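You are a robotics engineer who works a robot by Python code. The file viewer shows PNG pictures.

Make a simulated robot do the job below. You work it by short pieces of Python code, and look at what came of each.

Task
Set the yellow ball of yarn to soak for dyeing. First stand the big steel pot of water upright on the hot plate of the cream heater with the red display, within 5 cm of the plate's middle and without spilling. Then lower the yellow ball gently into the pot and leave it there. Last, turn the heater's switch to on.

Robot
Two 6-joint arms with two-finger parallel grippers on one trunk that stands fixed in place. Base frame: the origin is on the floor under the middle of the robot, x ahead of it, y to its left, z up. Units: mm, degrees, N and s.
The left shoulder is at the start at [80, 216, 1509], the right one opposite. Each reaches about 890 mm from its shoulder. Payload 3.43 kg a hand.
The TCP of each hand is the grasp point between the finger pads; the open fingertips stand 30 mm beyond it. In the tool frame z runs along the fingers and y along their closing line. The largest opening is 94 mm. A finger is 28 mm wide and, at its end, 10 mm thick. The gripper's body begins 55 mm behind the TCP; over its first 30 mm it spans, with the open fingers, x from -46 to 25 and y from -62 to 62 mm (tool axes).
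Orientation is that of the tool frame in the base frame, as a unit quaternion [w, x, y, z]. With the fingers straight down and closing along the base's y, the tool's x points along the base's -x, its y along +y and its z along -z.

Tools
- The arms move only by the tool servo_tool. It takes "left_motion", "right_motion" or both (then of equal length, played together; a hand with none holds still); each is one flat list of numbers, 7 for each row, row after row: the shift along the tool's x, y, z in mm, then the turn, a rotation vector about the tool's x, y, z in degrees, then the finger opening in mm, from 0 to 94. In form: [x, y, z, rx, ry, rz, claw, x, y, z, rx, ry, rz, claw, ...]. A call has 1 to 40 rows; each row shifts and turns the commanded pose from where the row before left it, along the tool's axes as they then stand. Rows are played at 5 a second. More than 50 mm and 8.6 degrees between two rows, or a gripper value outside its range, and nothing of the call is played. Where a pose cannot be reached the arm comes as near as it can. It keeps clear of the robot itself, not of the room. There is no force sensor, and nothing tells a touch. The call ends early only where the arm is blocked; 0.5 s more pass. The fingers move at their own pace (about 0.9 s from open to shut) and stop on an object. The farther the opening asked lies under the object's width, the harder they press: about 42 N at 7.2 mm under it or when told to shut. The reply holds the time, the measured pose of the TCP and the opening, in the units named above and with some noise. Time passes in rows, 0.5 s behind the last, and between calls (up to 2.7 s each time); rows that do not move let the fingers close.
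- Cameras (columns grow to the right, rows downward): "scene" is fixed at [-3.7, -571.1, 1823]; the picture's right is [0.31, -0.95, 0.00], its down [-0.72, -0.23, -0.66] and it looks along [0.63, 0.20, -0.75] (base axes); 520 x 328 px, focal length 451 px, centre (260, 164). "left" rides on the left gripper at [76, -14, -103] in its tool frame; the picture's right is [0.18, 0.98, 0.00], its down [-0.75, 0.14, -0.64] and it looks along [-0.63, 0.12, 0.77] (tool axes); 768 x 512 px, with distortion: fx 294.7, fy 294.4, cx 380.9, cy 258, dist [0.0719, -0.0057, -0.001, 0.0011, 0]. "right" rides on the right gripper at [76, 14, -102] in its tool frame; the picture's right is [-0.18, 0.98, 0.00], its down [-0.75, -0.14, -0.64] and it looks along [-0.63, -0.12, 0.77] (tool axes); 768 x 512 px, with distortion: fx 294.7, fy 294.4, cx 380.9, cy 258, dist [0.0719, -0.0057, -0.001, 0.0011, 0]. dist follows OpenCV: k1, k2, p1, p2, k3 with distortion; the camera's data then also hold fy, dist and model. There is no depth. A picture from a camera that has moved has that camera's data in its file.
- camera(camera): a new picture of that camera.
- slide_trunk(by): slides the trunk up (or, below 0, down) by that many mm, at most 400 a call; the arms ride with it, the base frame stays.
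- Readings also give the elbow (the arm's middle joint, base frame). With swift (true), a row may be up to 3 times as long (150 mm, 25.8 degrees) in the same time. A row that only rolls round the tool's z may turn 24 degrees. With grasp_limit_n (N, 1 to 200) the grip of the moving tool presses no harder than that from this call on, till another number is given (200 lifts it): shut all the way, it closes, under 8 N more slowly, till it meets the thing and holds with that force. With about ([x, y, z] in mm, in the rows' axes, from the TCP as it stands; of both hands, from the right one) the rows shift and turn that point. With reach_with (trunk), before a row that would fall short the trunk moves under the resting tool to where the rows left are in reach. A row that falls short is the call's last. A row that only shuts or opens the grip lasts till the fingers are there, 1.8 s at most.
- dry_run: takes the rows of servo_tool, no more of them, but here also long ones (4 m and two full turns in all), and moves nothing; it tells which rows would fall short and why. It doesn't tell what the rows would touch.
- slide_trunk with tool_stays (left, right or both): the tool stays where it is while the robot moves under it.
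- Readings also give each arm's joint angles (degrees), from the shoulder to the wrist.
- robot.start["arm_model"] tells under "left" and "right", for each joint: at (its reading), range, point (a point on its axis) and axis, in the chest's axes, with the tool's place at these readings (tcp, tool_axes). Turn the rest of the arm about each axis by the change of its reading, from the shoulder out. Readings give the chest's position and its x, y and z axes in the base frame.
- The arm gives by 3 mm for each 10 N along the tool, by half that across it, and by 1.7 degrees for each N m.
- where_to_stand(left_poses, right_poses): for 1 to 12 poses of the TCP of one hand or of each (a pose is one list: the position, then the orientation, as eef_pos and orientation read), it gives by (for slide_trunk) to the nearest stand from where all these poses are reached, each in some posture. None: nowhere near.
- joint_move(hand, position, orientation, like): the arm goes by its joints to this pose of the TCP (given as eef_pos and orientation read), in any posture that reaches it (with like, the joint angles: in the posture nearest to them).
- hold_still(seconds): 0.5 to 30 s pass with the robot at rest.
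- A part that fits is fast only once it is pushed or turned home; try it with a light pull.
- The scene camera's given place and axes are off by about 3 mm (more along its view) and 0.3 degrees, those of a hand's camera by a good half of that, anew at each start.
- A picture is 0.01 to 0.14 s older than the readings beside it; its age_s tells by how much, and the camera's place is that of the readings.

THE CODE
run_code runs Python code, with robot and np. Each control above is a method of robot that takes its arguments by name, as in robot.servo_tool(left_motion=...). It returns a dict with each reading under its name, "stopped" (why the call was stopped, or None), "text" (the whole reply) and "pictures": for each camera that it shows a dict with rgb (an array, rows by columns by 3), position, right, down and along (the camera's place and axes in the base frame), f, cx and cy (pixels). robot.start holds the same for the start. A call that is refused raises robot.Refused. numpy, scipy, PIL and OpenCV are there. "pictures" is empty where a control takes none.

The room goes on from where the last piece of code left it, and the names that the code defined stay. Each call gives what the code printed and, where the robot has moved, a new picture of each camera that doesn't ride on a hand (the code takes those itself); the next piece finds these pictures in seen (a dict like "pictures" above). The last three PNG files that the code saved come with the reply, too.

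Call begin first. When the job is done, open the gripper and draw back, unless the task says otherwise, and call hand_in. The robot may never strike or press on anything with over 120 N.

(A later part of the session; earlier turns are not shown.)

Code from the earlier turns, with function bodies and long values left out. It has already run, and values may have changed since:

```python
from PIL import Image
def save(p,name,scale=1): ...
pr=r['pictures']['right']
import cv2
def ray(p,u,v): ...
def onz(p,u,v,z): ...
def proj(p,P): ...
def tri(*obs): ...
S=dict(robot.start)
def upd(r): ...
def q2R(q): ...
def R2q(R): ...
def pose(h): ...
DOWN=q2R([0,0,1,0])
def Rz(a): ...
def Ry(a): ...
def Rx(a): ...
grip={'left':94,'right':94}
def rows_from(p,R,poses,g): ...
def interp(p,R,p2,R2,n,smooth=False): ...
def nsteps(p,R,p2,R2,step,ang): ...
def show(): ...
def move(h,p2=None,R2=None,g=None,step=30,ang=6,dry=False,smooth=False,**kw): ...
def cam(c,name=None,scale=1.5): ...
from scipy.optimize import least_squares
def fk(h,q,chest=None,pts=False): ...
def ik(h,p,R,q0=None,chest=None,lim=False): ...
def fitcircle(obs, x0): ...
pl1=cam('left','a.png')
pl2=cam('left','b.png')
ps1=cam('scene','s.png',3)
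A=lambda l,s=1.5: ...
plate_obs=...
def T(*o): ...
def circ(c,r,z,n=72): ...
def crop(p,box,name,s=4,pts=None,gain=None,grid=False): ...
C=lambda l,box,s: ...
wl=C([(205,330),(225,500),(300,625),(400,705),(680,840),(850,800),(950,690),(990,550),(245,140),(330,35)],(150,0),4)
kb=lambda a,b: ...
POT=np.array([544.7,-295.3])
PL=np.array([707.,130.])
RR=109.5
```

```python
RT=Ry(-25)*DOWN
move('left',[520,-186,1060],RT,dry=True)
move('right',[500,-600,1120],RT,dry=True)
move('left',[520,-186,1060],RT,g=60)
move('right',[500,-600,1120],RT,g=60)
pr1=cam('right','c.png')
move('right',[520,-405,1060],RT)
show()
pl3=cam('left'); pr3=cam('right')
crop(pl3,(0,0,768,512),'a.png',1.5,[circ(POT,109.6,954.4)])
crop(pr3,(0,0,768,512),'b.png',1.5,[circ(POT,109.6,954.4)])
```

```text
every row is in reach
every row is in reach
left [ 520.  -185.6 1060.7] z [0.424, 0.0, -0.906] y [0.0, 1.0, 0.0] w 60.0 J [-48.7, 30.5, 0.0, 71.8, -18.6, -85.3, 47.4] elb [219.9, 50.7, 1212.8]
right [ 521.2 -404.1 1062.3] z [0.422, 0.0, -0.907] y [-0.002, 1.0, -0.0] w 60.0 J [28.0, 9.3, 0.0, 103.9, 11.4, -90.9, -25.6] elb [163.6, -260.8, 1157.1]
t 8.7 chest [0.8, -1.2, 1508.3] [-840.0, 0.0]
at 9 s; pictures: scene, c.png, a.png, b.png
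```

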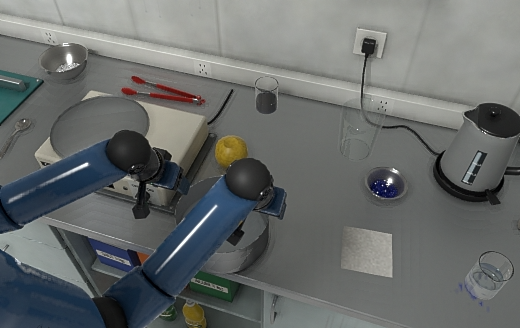

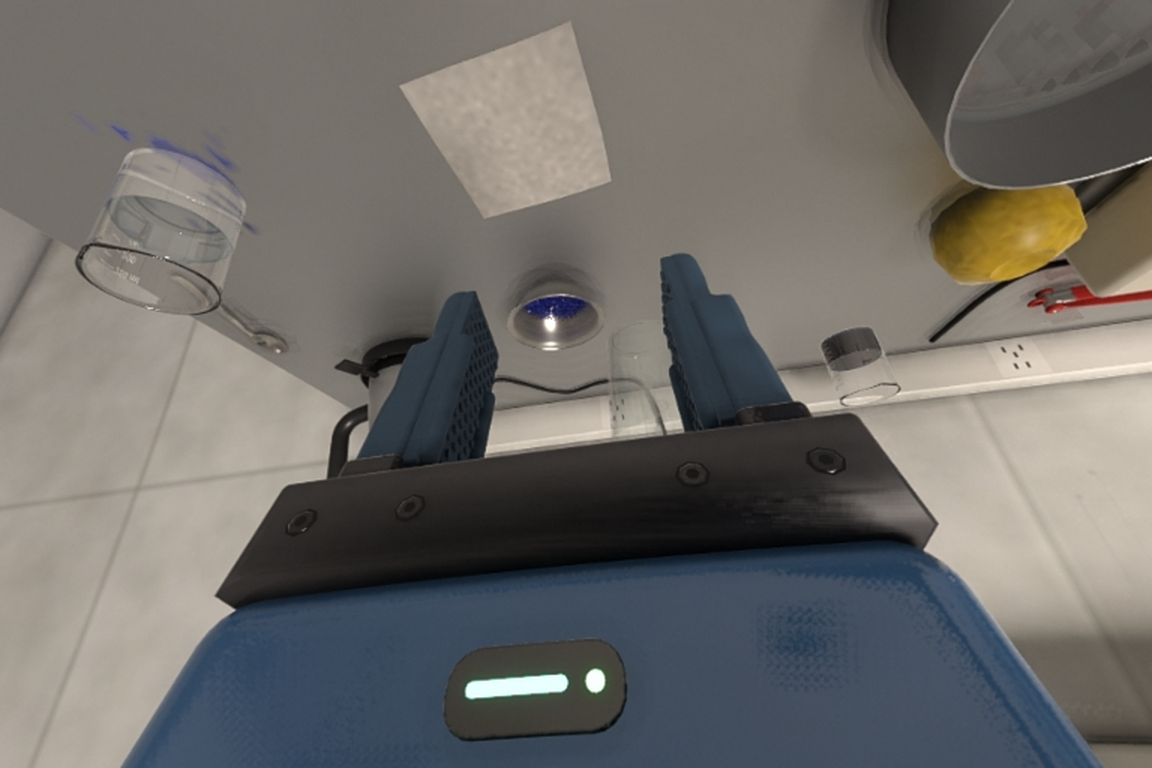

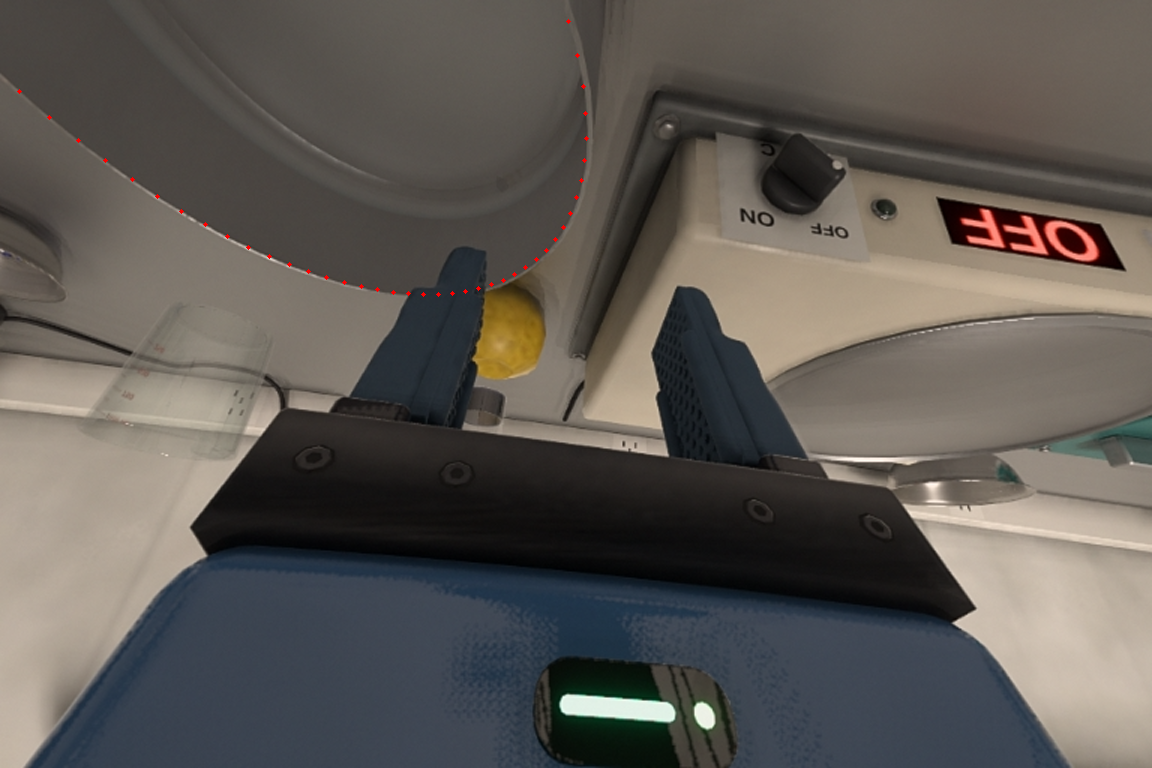

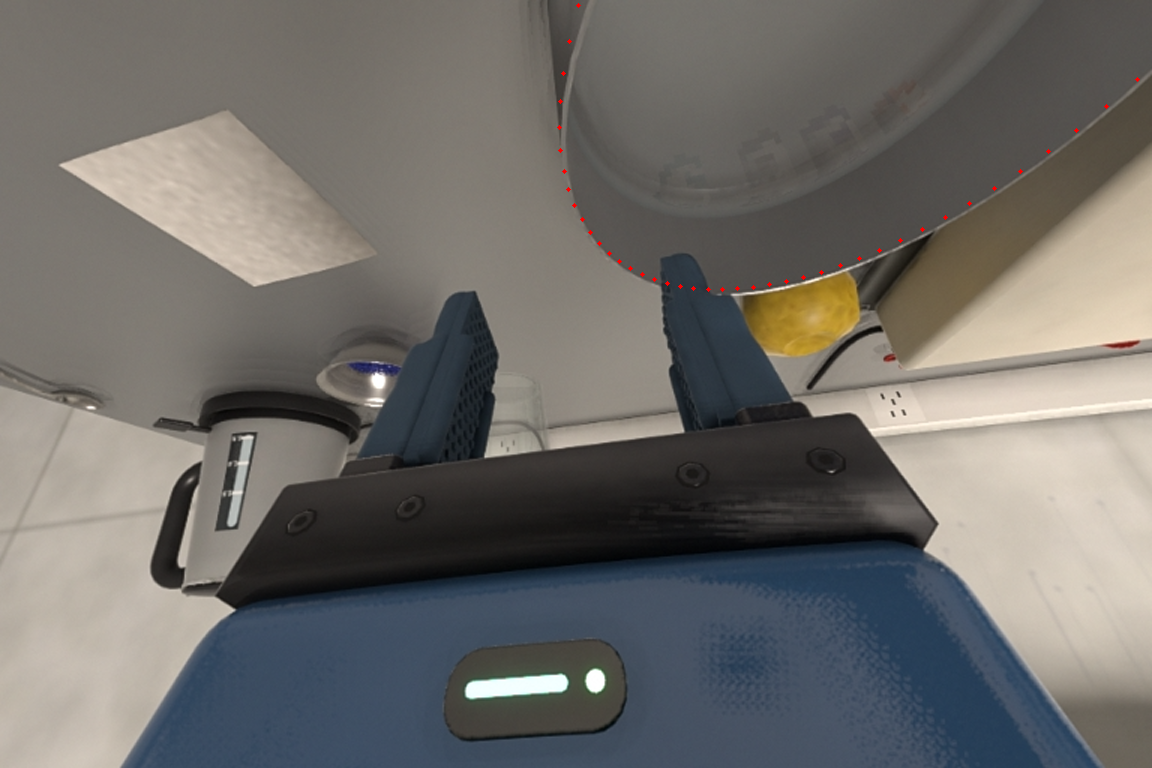

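```python
def edgepts(p,c,r,z,rng,w=4):
    # brightest ridge near the predicted rim
    from scipy.ndimage import map_coordinates
    g=p['rgb'].astype(float).mean(2); out=[]
    for a in rng:
        t=np.radians([a,a+.5]); P=np.stack([c[0]+r*np.cos(t),c[1]+r*np.sin(t),[z,z]],1)
        uv=proj(p,P); tt=uv[1]-uv[0]; tt/=np.linalg.norm(tt); n=np.array([-tt[1],tt[0]])
        if not(6<uv[0,0]<760 and 6<uv[0,1]<200): continue
        s=np.arange(-w-3,w+3.01,.25)
        prof=np.mean([map_coordinates(g,[(uv[0,1]+k*tt[1]+s*n[1]),(uv[0,0]+k*tt[0]+s*n[0])],order=3,mode='nearest') for k in(-1,0,1)],0)
        rid=prof[8:-8]-np.maximum(prof[:-16],prof[16:]); i=np.argmax(rid)
        if rid[i]>8: out.append(uv[0]+s[8+i]*n)
    return np.array(out)
obs=[(p,edgepts(p,POT+[0,1.5],109.6,954.4,range(0,360,6),5)) for p in(pl1,pl2,pl3,pr1,pr3)]
print([len(o[1]) for o in obs])
x,res=fitcircle(obs,[545,-294,954,110]);print(x,res)
obs2=[];i=0
for p,pts in obs:
    obs2.append((p,pts[np.abs(res[i:i+len(pts)])<2.5]));i+=len(pts)
x,res=fitcircle(obs2,x);print(x,res.std())
for nm,o in (('L',obs2[:3]),('R',obs2[3:])): print(nm,fitcircle(o,x)[0])
```

```text
[18, 30, 21, 14, 23]
[ 544.8 -294.8  956.4  109.9] [ 2.6  2.1  2.4  2.6  3.   2.7  2.9  2.9  2.1  1.9  1.3  1.2  0.6  0.3
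  1.5  1.8  1.8  1.9 -0.8 -0.5 -0.6 -0.7 -0.8 -0.6 -0.2 -0.7 -0.5 -0.5
 -0.5 -0.5 -0.4 -0.8 -1.2 -0.2 -0.2  0.   0.7  0.2  0.5  0.5  0.6  0.4
  0.3  0.2  0.1  0.3  0.1  0.3 -0.2 -0.1 -0.1 -1.3 -1.5 -1.6 -1.9 -1.7
 -1.8  1.4  1.4  1.1  1.1  0.9  0.8  0.9  0.8  0.6  0.5  0.4  0.4 -1.
 -0.8 -0.6 -2.1 -2.4 -2.9 -3.3 -4.2 -4.8 -3.5 -3.  -2.6 -1.9 -1.5 -1.7
 -1.7 -1.5 -1.5 -1.3 -1.  -0.8 -1.  -0.7 -0.4 -0.2  0.2  0.7  1.3  5.4
  4.1  3.   1.2 -2.7 -2.2 -1.6 -2.1 -1.9]
[ 544.4 -294.5  956.6  109.9] 1.1227255058763292
L [ 543.4 -293.9  957.3  109.3]
R [ 549.3 -294.5  954.7  110.2]
at 9 s; pictures: none, as the robot has not moved
```

```python
POT=np.array([545.,-294.]); RR=109.5
def move2(pL,pR,RL=None,RR_=None,g=None,step=20,smooth=True,dry=False,**kw):
    (a,Ra),(b,Rb)=pose('left'),pose('right')
    RL=Ra if RL is None else RL; RR_=Rb if RR_ is None else RR_
    if g is not None and not dry: grip['left']=grip['right']=g
    n=max(nsteps(a,Ra,pL,RL,step,5),nsteps(b,Rb,pR,RR_,step,5))
    if smooth:n=int(np.ceil(n*1.57))
    l=rows_from(a,Ra,interp(a,Ra,pL,RL,n,smooth),grip['left']); r=rows_from(b,Rb,interp(b,Rb,pR,RR_,n,smooth),grip['right'])
    if dry: print(robot.dry_run(left_motion=l,right_motion=r)['text']); return
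    return upd(robot.servo_tool(left_motion=l,right_motion=r,**kw))
def both(c,z,**kw): return move2([c[0],c[1]+RR,z],[c[0],c[1]-RR,z],RT,RT,**kw)
both(POT+[-15,0],1000,g=44); show()
both(POT+[-2,0],938,step=12); show()
pl4=cam('left'); pr4=cam('right')
crop(pl4,(150,0,650,330),'a.png',2,[circ(POT,109.6,956)])
crop(pr4,(150,0,650,330),'b.png',2,[circ(POT,109.6,956)])
cam('scene','s.png',3);
```

```text
left [ 530.5 -185.7  998.7] z [0.424, 0.0, -0.906] y [0.0, 1.0, 0.0] w 44.0 J [-47.8, 31.9, 0.0, 58.3, -19.1, -73.6, 50.5] elb [229.7, 51.8, 1221.7]
right [ 530.7 -402.1  999.3] z [0.422, -0.004, -0.907] y [0.01, 1.0, 0.0] w 44.2 J [27.2, 8.4, 0.0, 93.7, 11.1, -79.8, -26.5] elb [161.8, -254.9, 1154.9]
t 10.6 chest [0.7, -0.8, 1508.3] [-840.0, 0.0]
left [ 542.6 -184.   937.9] z [0.424, 0.0, -0.906] y [0.0, 1.0, 0.0] w 44.0 J [-46.8, 38.0, 0.0, 36.1, -21.4, -58.2, 55.6] elb [251.4, 31.3, 1245.7]
right [ 543.8 -404.8  938.7] z [0.42, 0.002, -0.908] y [-0.002, 1.0, 0.002] w 44.2 J [26.7, 10.6, 0.0, 80.1, 11.8, -68.5, -28.9] elb [170.6, -263.7, 1160.0]
t 12.9 chest [0.7, -1.1, 1508.3] [-840.0, 0.0]
at 13 s; pictures: scene, a.png, b.png, s.png
```

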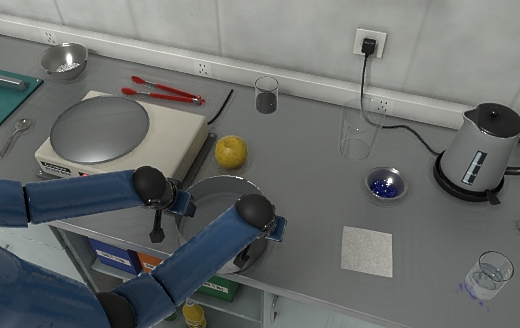

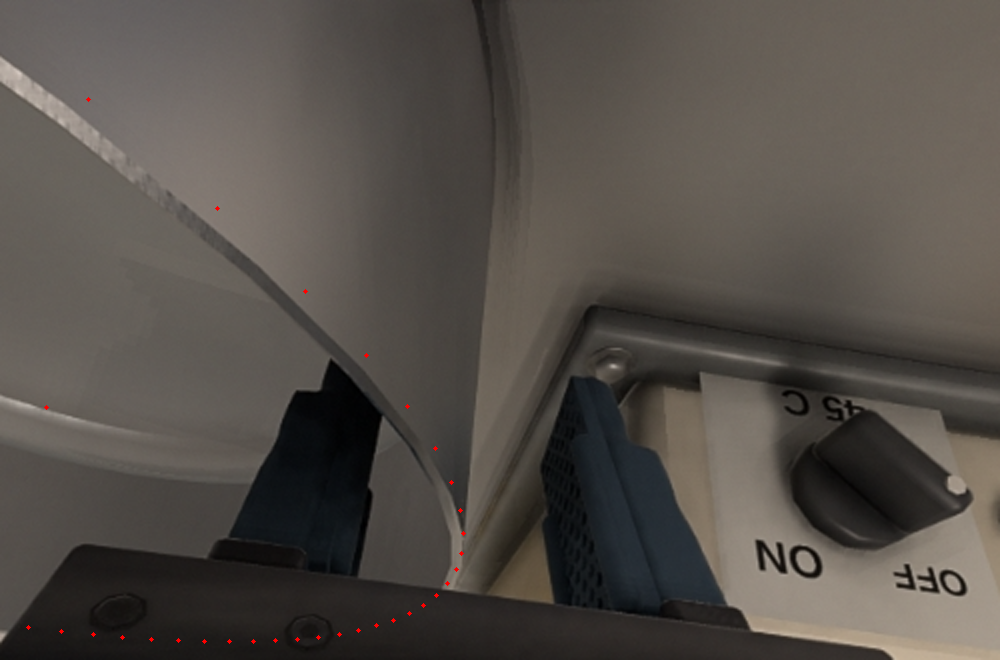

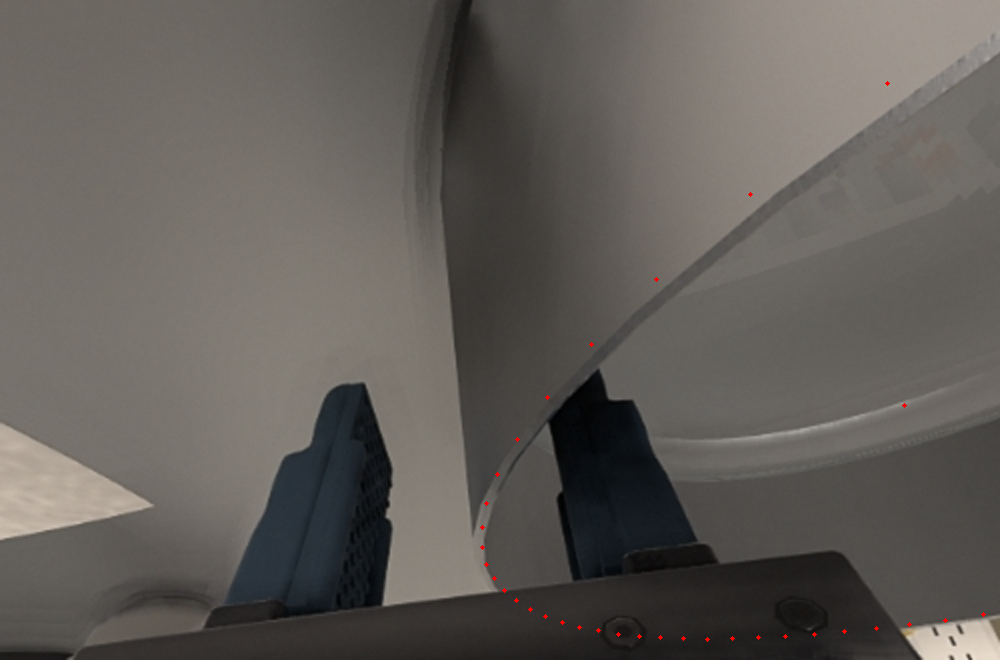

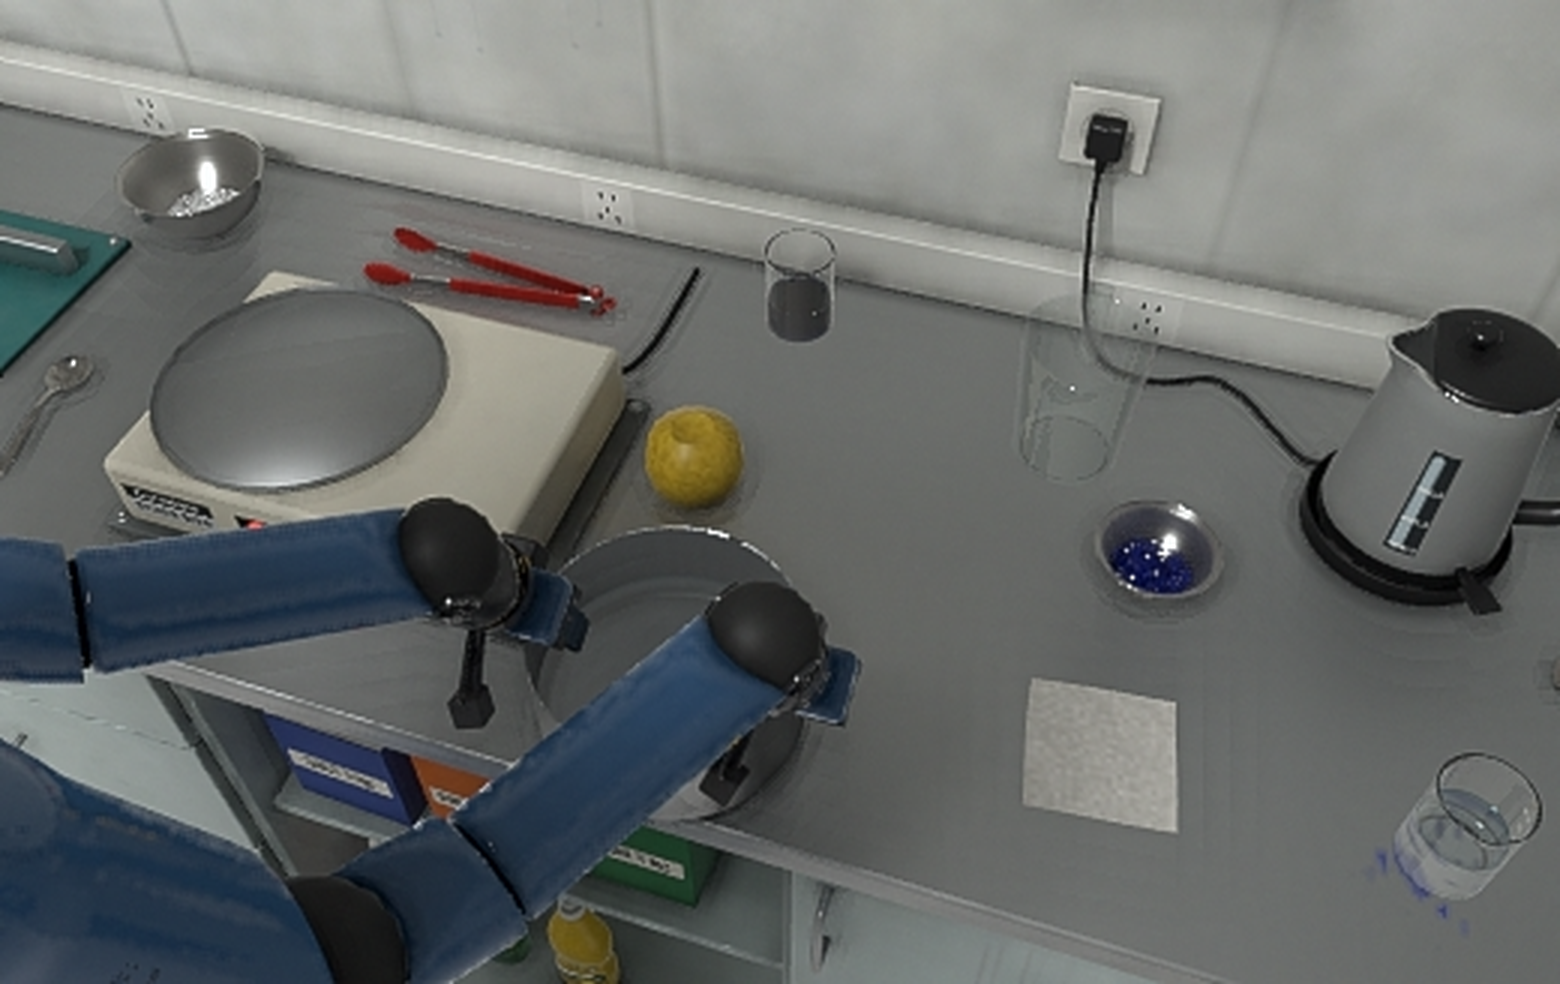

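```python
o4l=(pl4,C([(10,75),(110,152),(210,235),(300,315),(385,413),(430,475),(456,540),(452,580)],(150,0),2))
o4r=(pr4,C([(990,48),(890,120),(780,197),(650,305),(555,412),(500,475),(479,540),(495,588)],(150,0),2))
print(fitcircle(obs2+[o4l,o4r]*3,[545,-294,956,110])[0])
print('L',fitcircle([obs2[2],o4l],[545,-294,956,110]))
print('R',fitcircle([obs2[4],o4r],[545,-294,956,110]))
for p,pts in(o4l,o4r):
    print(np.array([onz(p,u,v,957) for u,v in pts])[:,:2].T)
```

```text
[ 544.5 -294.3  958.4  108.9]
L (array([ 540.5, -291.8,  960.8,  106.6]), array([-0.7, -0.6, -0.5, -1.6, -1.4, -1.4, -1.6, -1.3, -1.2,  0.5,  0.5,
        0.3,  0.4,  0.2,  0.1,  0.2,  0.1, -0. , -0.1, -0.2, -0.3, -0.9,
       -0.8, -0.3, -0.4,  2.7,  2.4,  1.9,  1.4]))
R (array([ 548.6, -295.6,  956.4,  108.9]), array([ 0. , -0.1, -0. , -0.1, -0. ,  0.1,  0.2, -0.2, -0.1, -0. , -0. ,
       -0.1,  0.1,  0.1, -0. , -0.1,  0.4, -0.2, -0.1,  0.1,  0.7, -1.4,
       -1.1,  3. , -1. , -0.6,  0.3]))
[[ 460.   463.9  469.4  476.8  491.   504.7  527.1  549.1]
 [-227.5 -222.9 -217.3 -210.6 -201.6 -194.5 -187.1 -184.5]]
[[ 459.8  463.1  467.5  476.8  492.3  506.2  529.4  558.5]
 [-359.4 -363.6 -369.5 -378.5 -388.1 -396.5 -403.  -403.5]]
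at 13 s; pictures: none, as the robot has not moved
```

```python
def shift2(d,n,smooth=True,dL=None,dR=None,**kw):
    # the same base-frame shift for both hands
    t=np.arange(n+1)/n
    if smooth: t=0.5-0.5*np.cos(np.pi*t)
    m={}
    for h,dd in(('left',dL),('right',dR)):
        v=RT.inv().apply(np.array(d if dd is None else dd,float)); rows=[]
        for k in np.diff(t): rows+=list(v*k)+[0,0,0,grip[h]]
        m[h+'_motion']=[float(x) for x in rows]
    return upd(robot.servo_tool(**m,**kw))
shift2(None,1,dL=[1,-1,0],dR=[0,1.2,0]); show()
for g in (30,16,0,0):
    grip['left']=grip['right']=g
    shift2([0,0,0],1)
show()
shift2([0,0,14],5); show()
pl5=cam('left'); pr5=cam('right')
crop(pl5,(150,0,650,330),'a.png',2)
crop(pr5,(150,0,650,330),'b.png',2)
cam('scene','s.png',3);
```

```text
left [ 544.5 -183.6  937.2] z [0.424, 0.0, -0.906] y [0.0, 1.0, 0.0] w 44.0 J [-46.7, 38.4, 0.0, 35.5, -21.4, -57.9, 55.6] elb [252.7, 30.8, 1247.1]
right [ 542.5 -403.1  938.6] z [0.42, 0.002, -0.908] y [-0.002, 1.0, 0.002] w 44.2 J [26.5, 10.3, 0.0, 80.3, 11.7, -68.5, -28.7] elb [170.2, -261.7, 1157.3]
t 13.6 chest [0.8, -1.1, 1508.3] [-840.0, 0.0]
left [ 542.5 -187.1  938.4] z [0.425, 0.021, -0.905] y [-0.029, 1.0, 0.01] w 8.4 J [-47.4, 40.2, 0.0, 32.4, -22.8, -58.0, 58.8] elb [258.9, 24.2, 1256.4]
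right [ 542.6 -400.1  938.4] z [0.416, -0.022, -0.909] y [0.009, 1.0, -0.021] w 10.3 J [25.4, 9.9, 0.0, 81.1, 9.7, -68.2, -26.9] elb [168.4, -256.8, 1155.4]
t 16.2 chest [1.8, -0.4, 1509.0] [-840.0, 0.0]
left [ 544.9 -187.4  950.3] z [0.421, 0.032, -0.906] y [-0.037, 0.999, 0.018] w 8.6 J [-47.5, 38.6, 0.0, 37.7, -22.1, -61.8, 57.4] elb [254.4, 27.5, 1250.5]
right [ 541.7 -400.2  944.5] z [0.41, -0.023, -0.912] y [0.012, 1.0, -0.02] w 10.0 J [25.5, 9.5, 0.0, 82.9, 9.5, -69.9, -26.5] elb [167.1, -256.8, 1157.8]
t 17.5 chest [3.7, -1.2, 1508.4] [-840.0, 0.0]
at 18 s; pictures: scene, a.png, b.png, s.png
```

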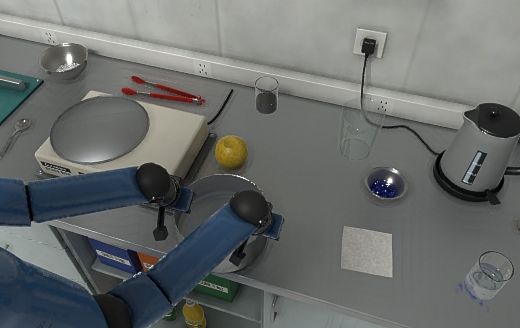

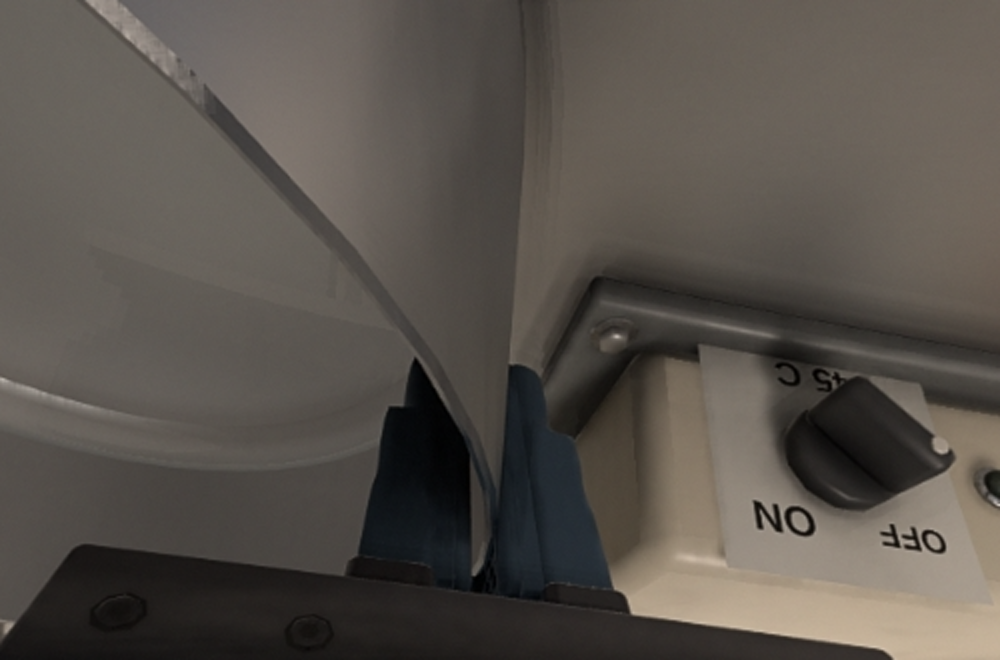

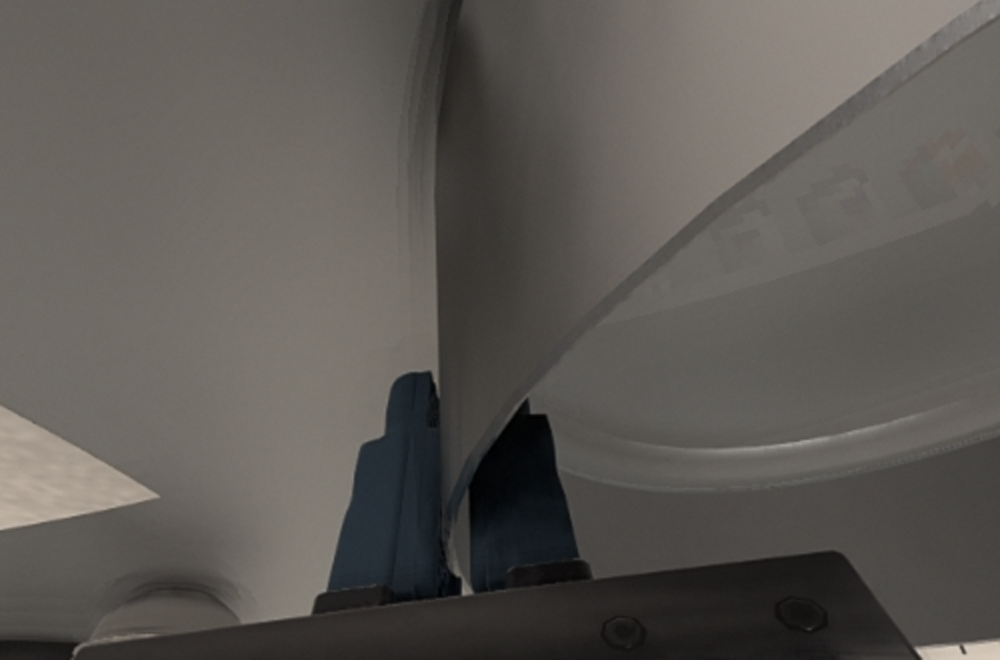

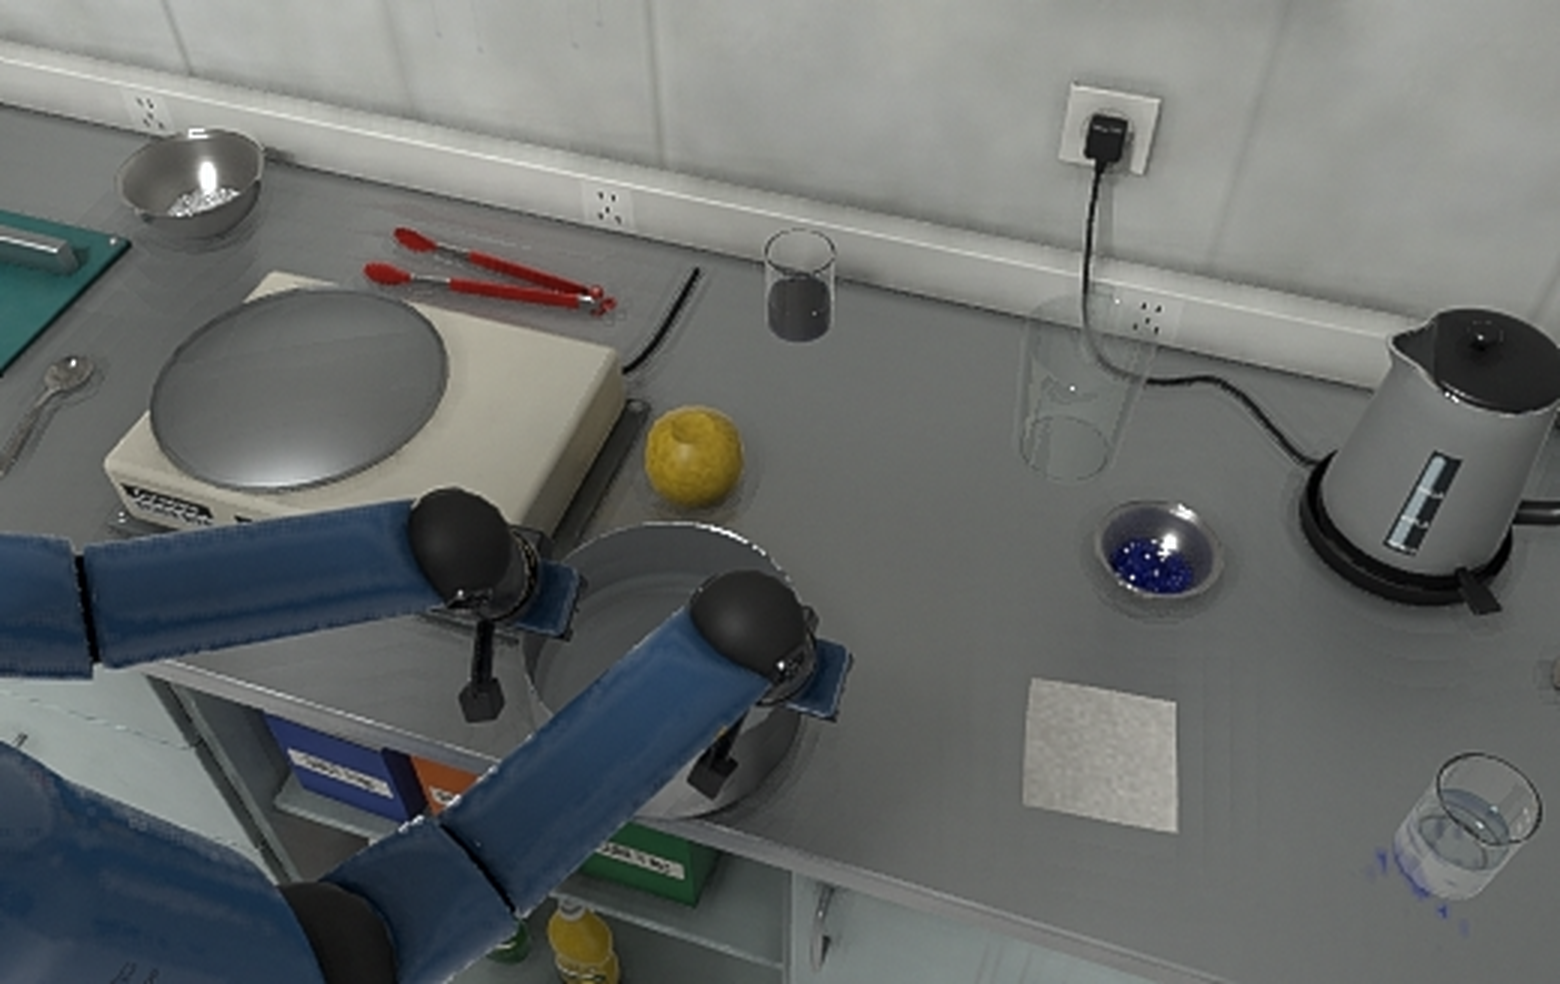

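```python
shift2(None,6,dL=[0,-2,22],dR=[0,2,26]); show()
pl6=cam('left'); pr6=cam('right')
upd(robot.hold_still(seconds=1.5)); show()
pl7=cam('left'); pr7=cam('right')
def side(ims,name,box=None,s=1):
    o=[]
    for p in ims:
        im=p['rgb'] if box is None else p['rgb'][box[1]:box[3],box[0]:box[2]]
        o.append(cv2.resize(im,None,fx=s,fy=s,interpolation=cv2.INTER_CUBIC))
    Image.fromarray(np.hstack(o)).save(name)
side([pl5,pl6,pl7],'a.png',(150,0,500,330),1.5); side([pr5,pr6,pr7],'b.png',(300,0,650,330),1.5)
cam('scene','s.png',3);
```

```text
left [ 544.4 -187.4  970.6] z [0.416, 0.017, -0.909] y [-0.028, 1.0, 0.006] w 8.6 J [-47.2, 36.3, 0.0, 45.8, -20.3, -66.7, 54.3] elb [247.9, 34.1, 1241.7]
right [ 541.1 -400.8  971.1] z [0.413, -0.024, -0.911] y [0.009, 1.0, -0.023] w 10.4 J [25.4, 9.4, 0.0, 87.7, 9.3, -74.3, -25.9] elb [166.1, -257.9, 1155.6]
t 19.0 chest [3.8, -1.2, 1508.4] [-840.0, 0.0]
left [ 544.3 -187.4  970.4] z [0.416, 0.017, -0.909] y [-0.028, 1.0, 0.006] w 8.6 J [-47.2, 36.4, 0.0, 45.7, -20.3, -66.7, 54.2] elb [247.9, 34.1, 1241.7]
right [ 541.1 -400.7  971. ] z [0.413, -0.024, -0.911] y [0.009, 1.0, -0.023] w 10.5 J [25.4, 9.4, 0.0, 87.6, 9.3, -74.3, -25.9] elb [166.1, -257.9, 1155.6]
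t 20.5 chest [3.8, -1.2, 1508.4] [-840.0, 0.0]
at 21 s; pictures: scene, a.png, b.png, s.png
```

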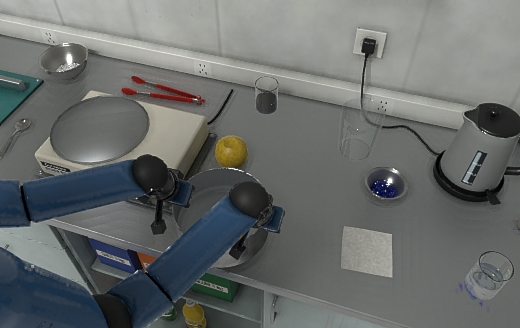

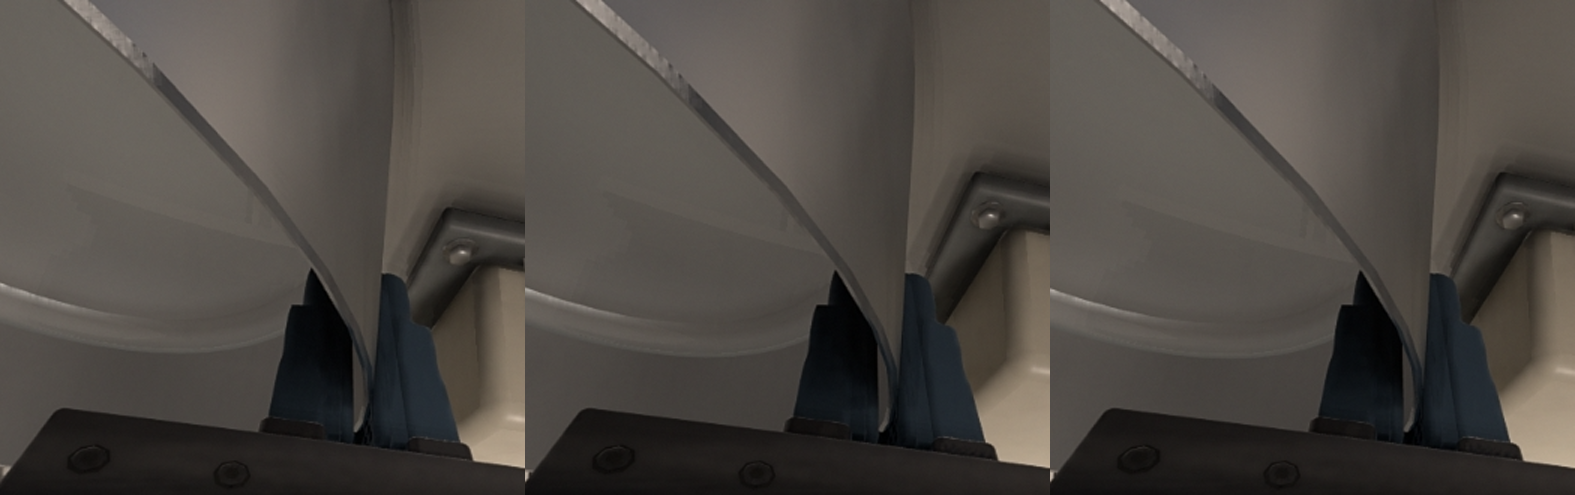

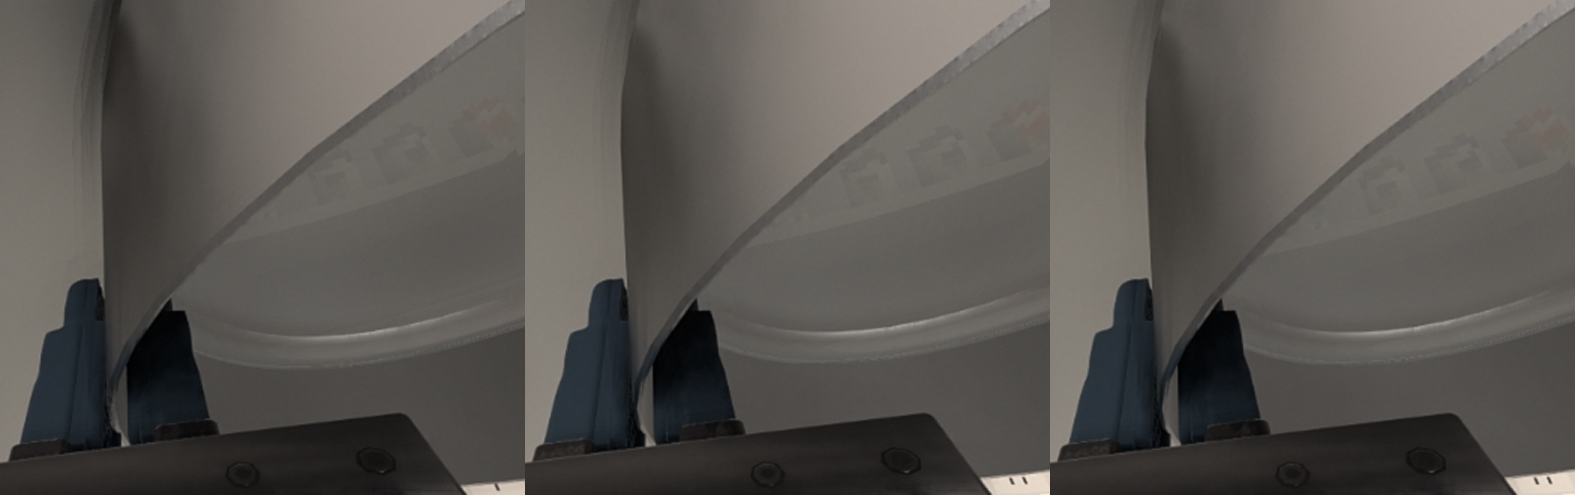

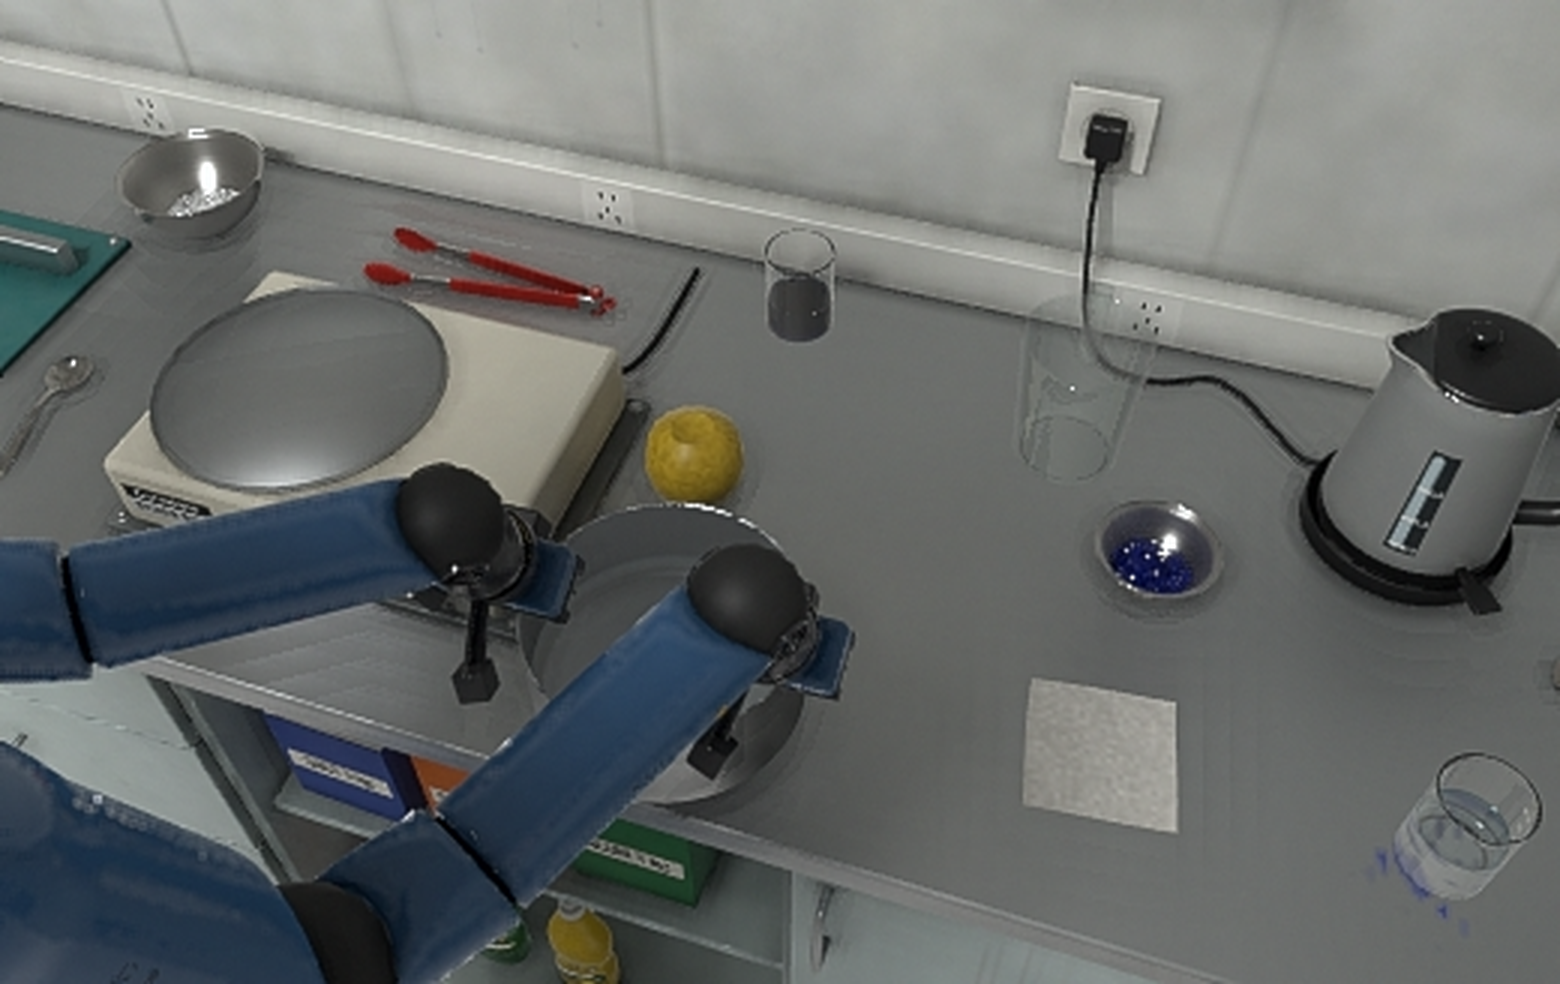

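```python
shift2([0,0,105],14); show()
mid=(pose('left')[0]+pose('right')[0])/2; print(mid)
d=np.r_[PL-mid[:2],0]; v=RT.inv().apply(d)/20
rows=[float(x) for x in (list(v)+[0,0,0,0])*20]
print(robot.dry_run(left_motion=rows,right_motion=rows)['text'])
pl8=cam('left','a.png'); pr8=cam('right','b.png'); cam('scene','s.png',3);
```

```text
left [ 545.5 -189.  1075.2] z [0.416, 0.019, -0.909] y [-0.028, 1.0, 0.008] w 8.7 J [-47.2, 34.7, 0.0, 67.5, -18.6, -85.9, 47.3] elb [240.8, 45.4, 1231.2]
right [ 543.4 -401.2 1076.7] z [0.414, -0.02, -0.91] y [0.006, 1.0, -0.019] w 10.5 J [25.5, 12.3, 0.0, 102.9, 9.2, -92.3, -23.1] elb [180.8, -263.9, 1162.4]
t 23.6 chest [3.8, -1.2, 1508.4] [-840.0, 0.0]
[ 544.5 -295.1 1076. ]
every row is in reach
at 24 s; pictures: scene, a.png, b.png, s.png
```

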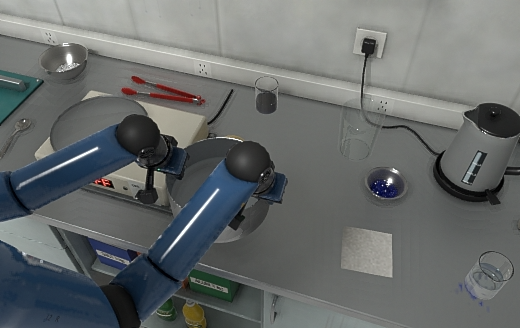

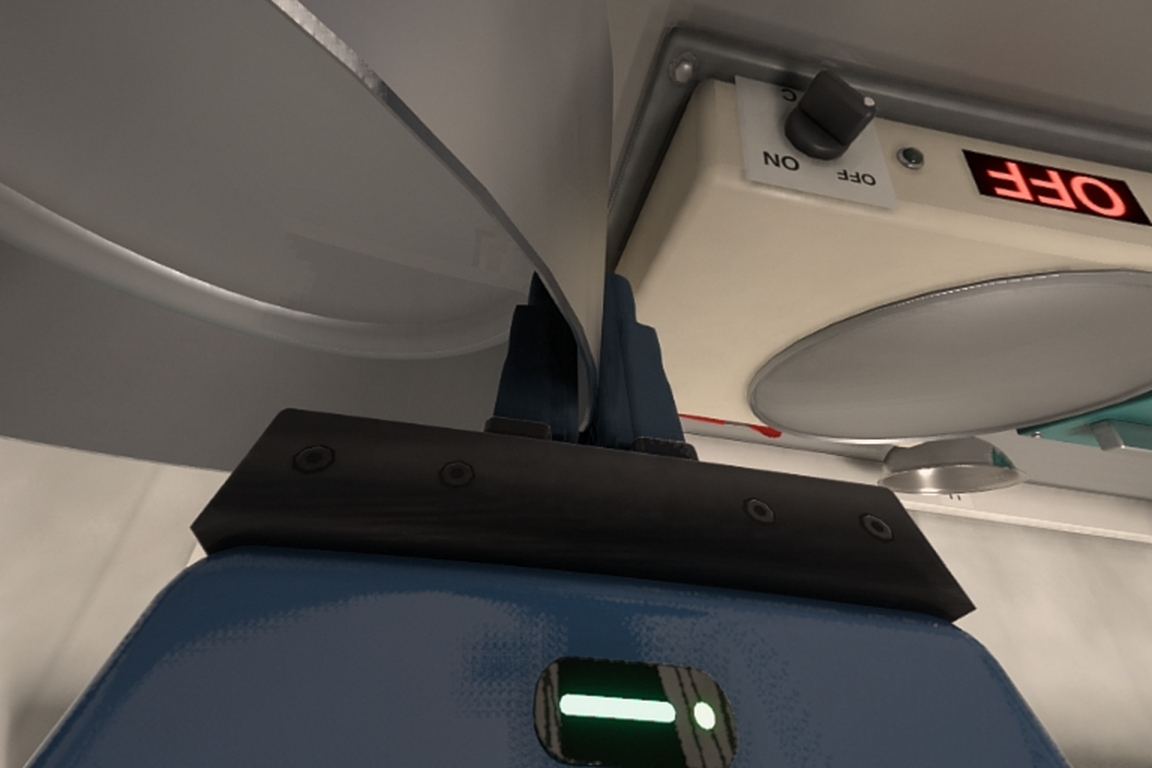

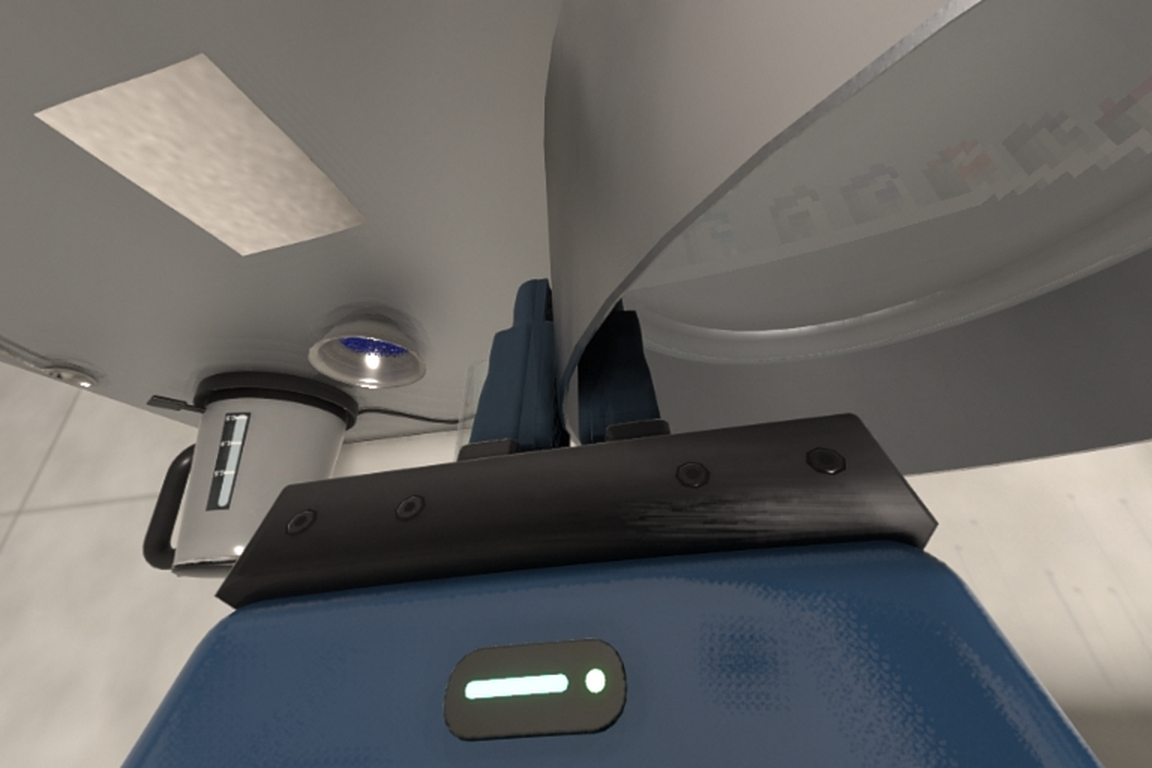

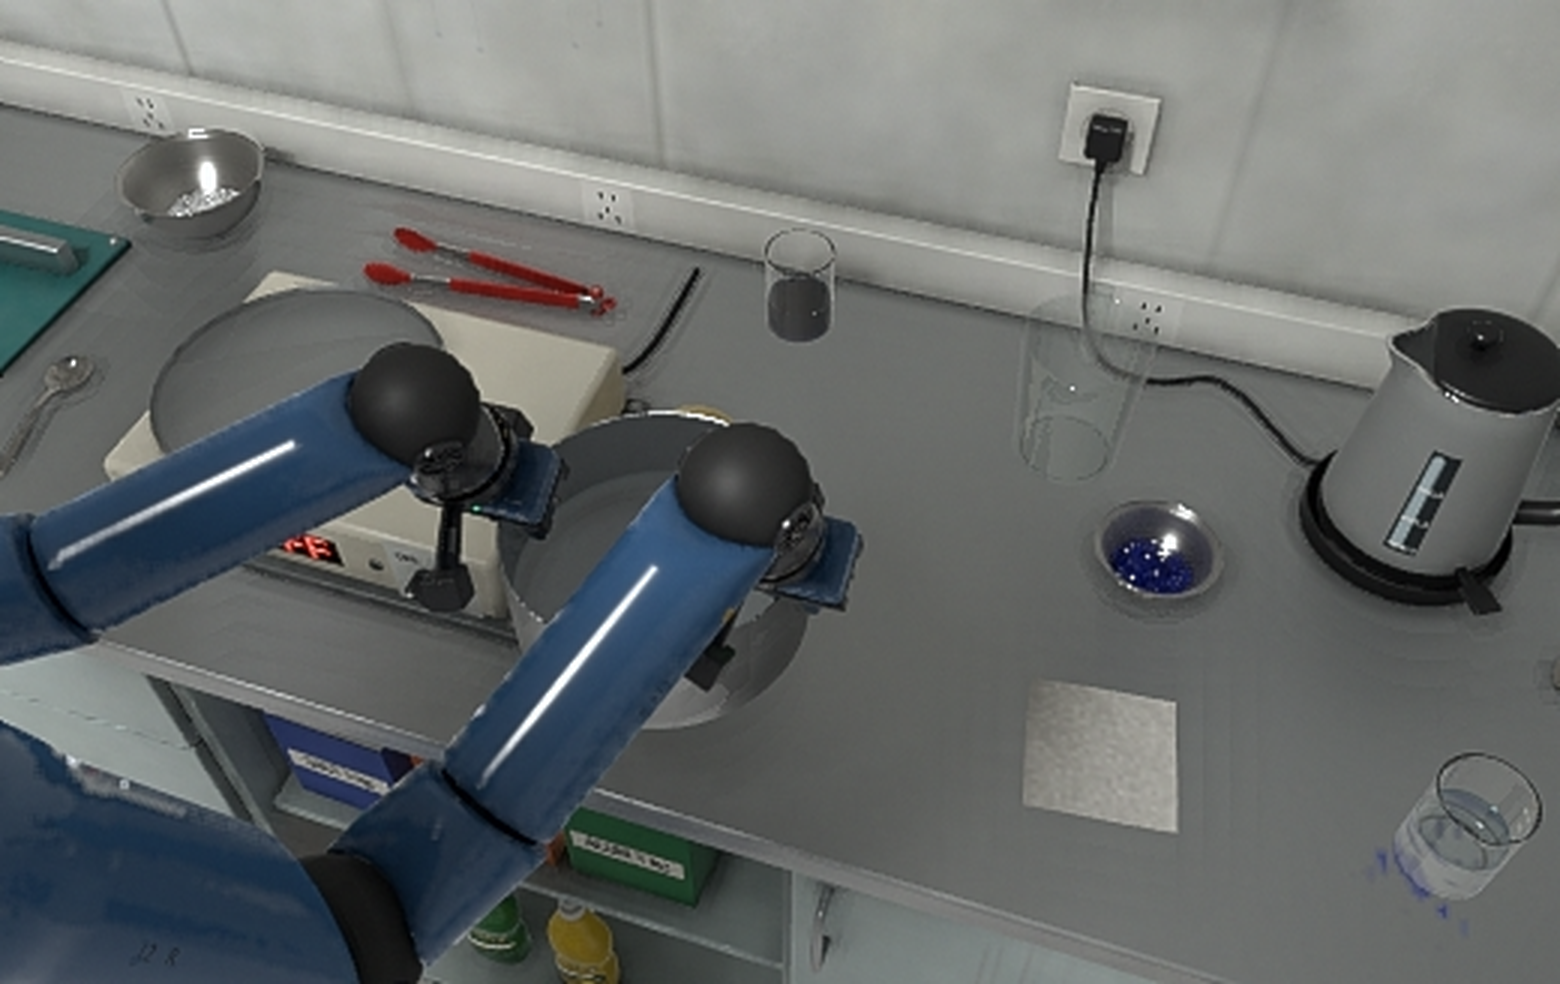

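```python
po=plate_obs+[(pl3,A([(770,388),(850,350),(950,325),(1060,314),(1150,318),(830,455),(950,457),(1050,443)])),(pl8,A([(748,398),(780,352),(870,310),(980,281),(1100,270),(775,425),(860,441),(960,433),(1060,413)]))]
x,res=fitcircle(po,[707,130,955,133]); print(x,res)
assert x[2]<975
PL=x[:2].copy(); PLZ=x[2]
mid=(pose('left')[0]+pose('right')[0])/2
shift2(np.r_[PL-mid[:2]-[2,0],0],38); show()
pl9=cam('left'); pr9=cam('right'); ps9=cam('scene')
crop(pl9,(0,0,768,400),'a.png',1.5,[circ(PL,x[3],PLZ)])
crop(pr9,(0,0,768,400),'b.png',1.5,[circ(PL,x[3],PLZ)])
crop(ps9,(0,40,260,240),'s.png',5,[circ(PL,x[3],PLZ)])
```

```text
[709.3 132.  951.6 135.1] [ 1.2 -0.3 -1.3  4.6  1.3  2.4  1.4  0.9 -0.5 -1.7 -0.6  0.6 -1.8 -1.6
 -1.9 -0.3  1.   0.4  2.6 -0.7 -3.2  0.1  3.   0.6 -1.1 -1.5 -1.7  1.
 -1.7 -2.6 -0.8 -1.8 -1.5 -1.7  0.1  0.1 -1.3  0.1  0.8]
left [ 708.5  238.  1072.7] z [0.416, -0.01, -0.909] y [-0.007, 1.0, -0.014] w 8.6 J [2.5, 32.1, 0.0, 71.9, 1.4, -79.3, -1.9] elb [304.8, 226.0, 1223.2]
right [ 701.7   27.6 1079.5] z [0.413, -0.028, -0.91] y [0.008, 1.0, -0.027] w 10.8 J [-24.9, 42.0, 0.0, 55.2, -11.9, -75.7, 25.9] elb [325.7, -102.0, 1259.6]
t 31.5 chest [3.6, 0.6, 1507.7] [-840.0, 0.0]
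at 32 s; pictures: scene, a.png, b.png, s.png
```

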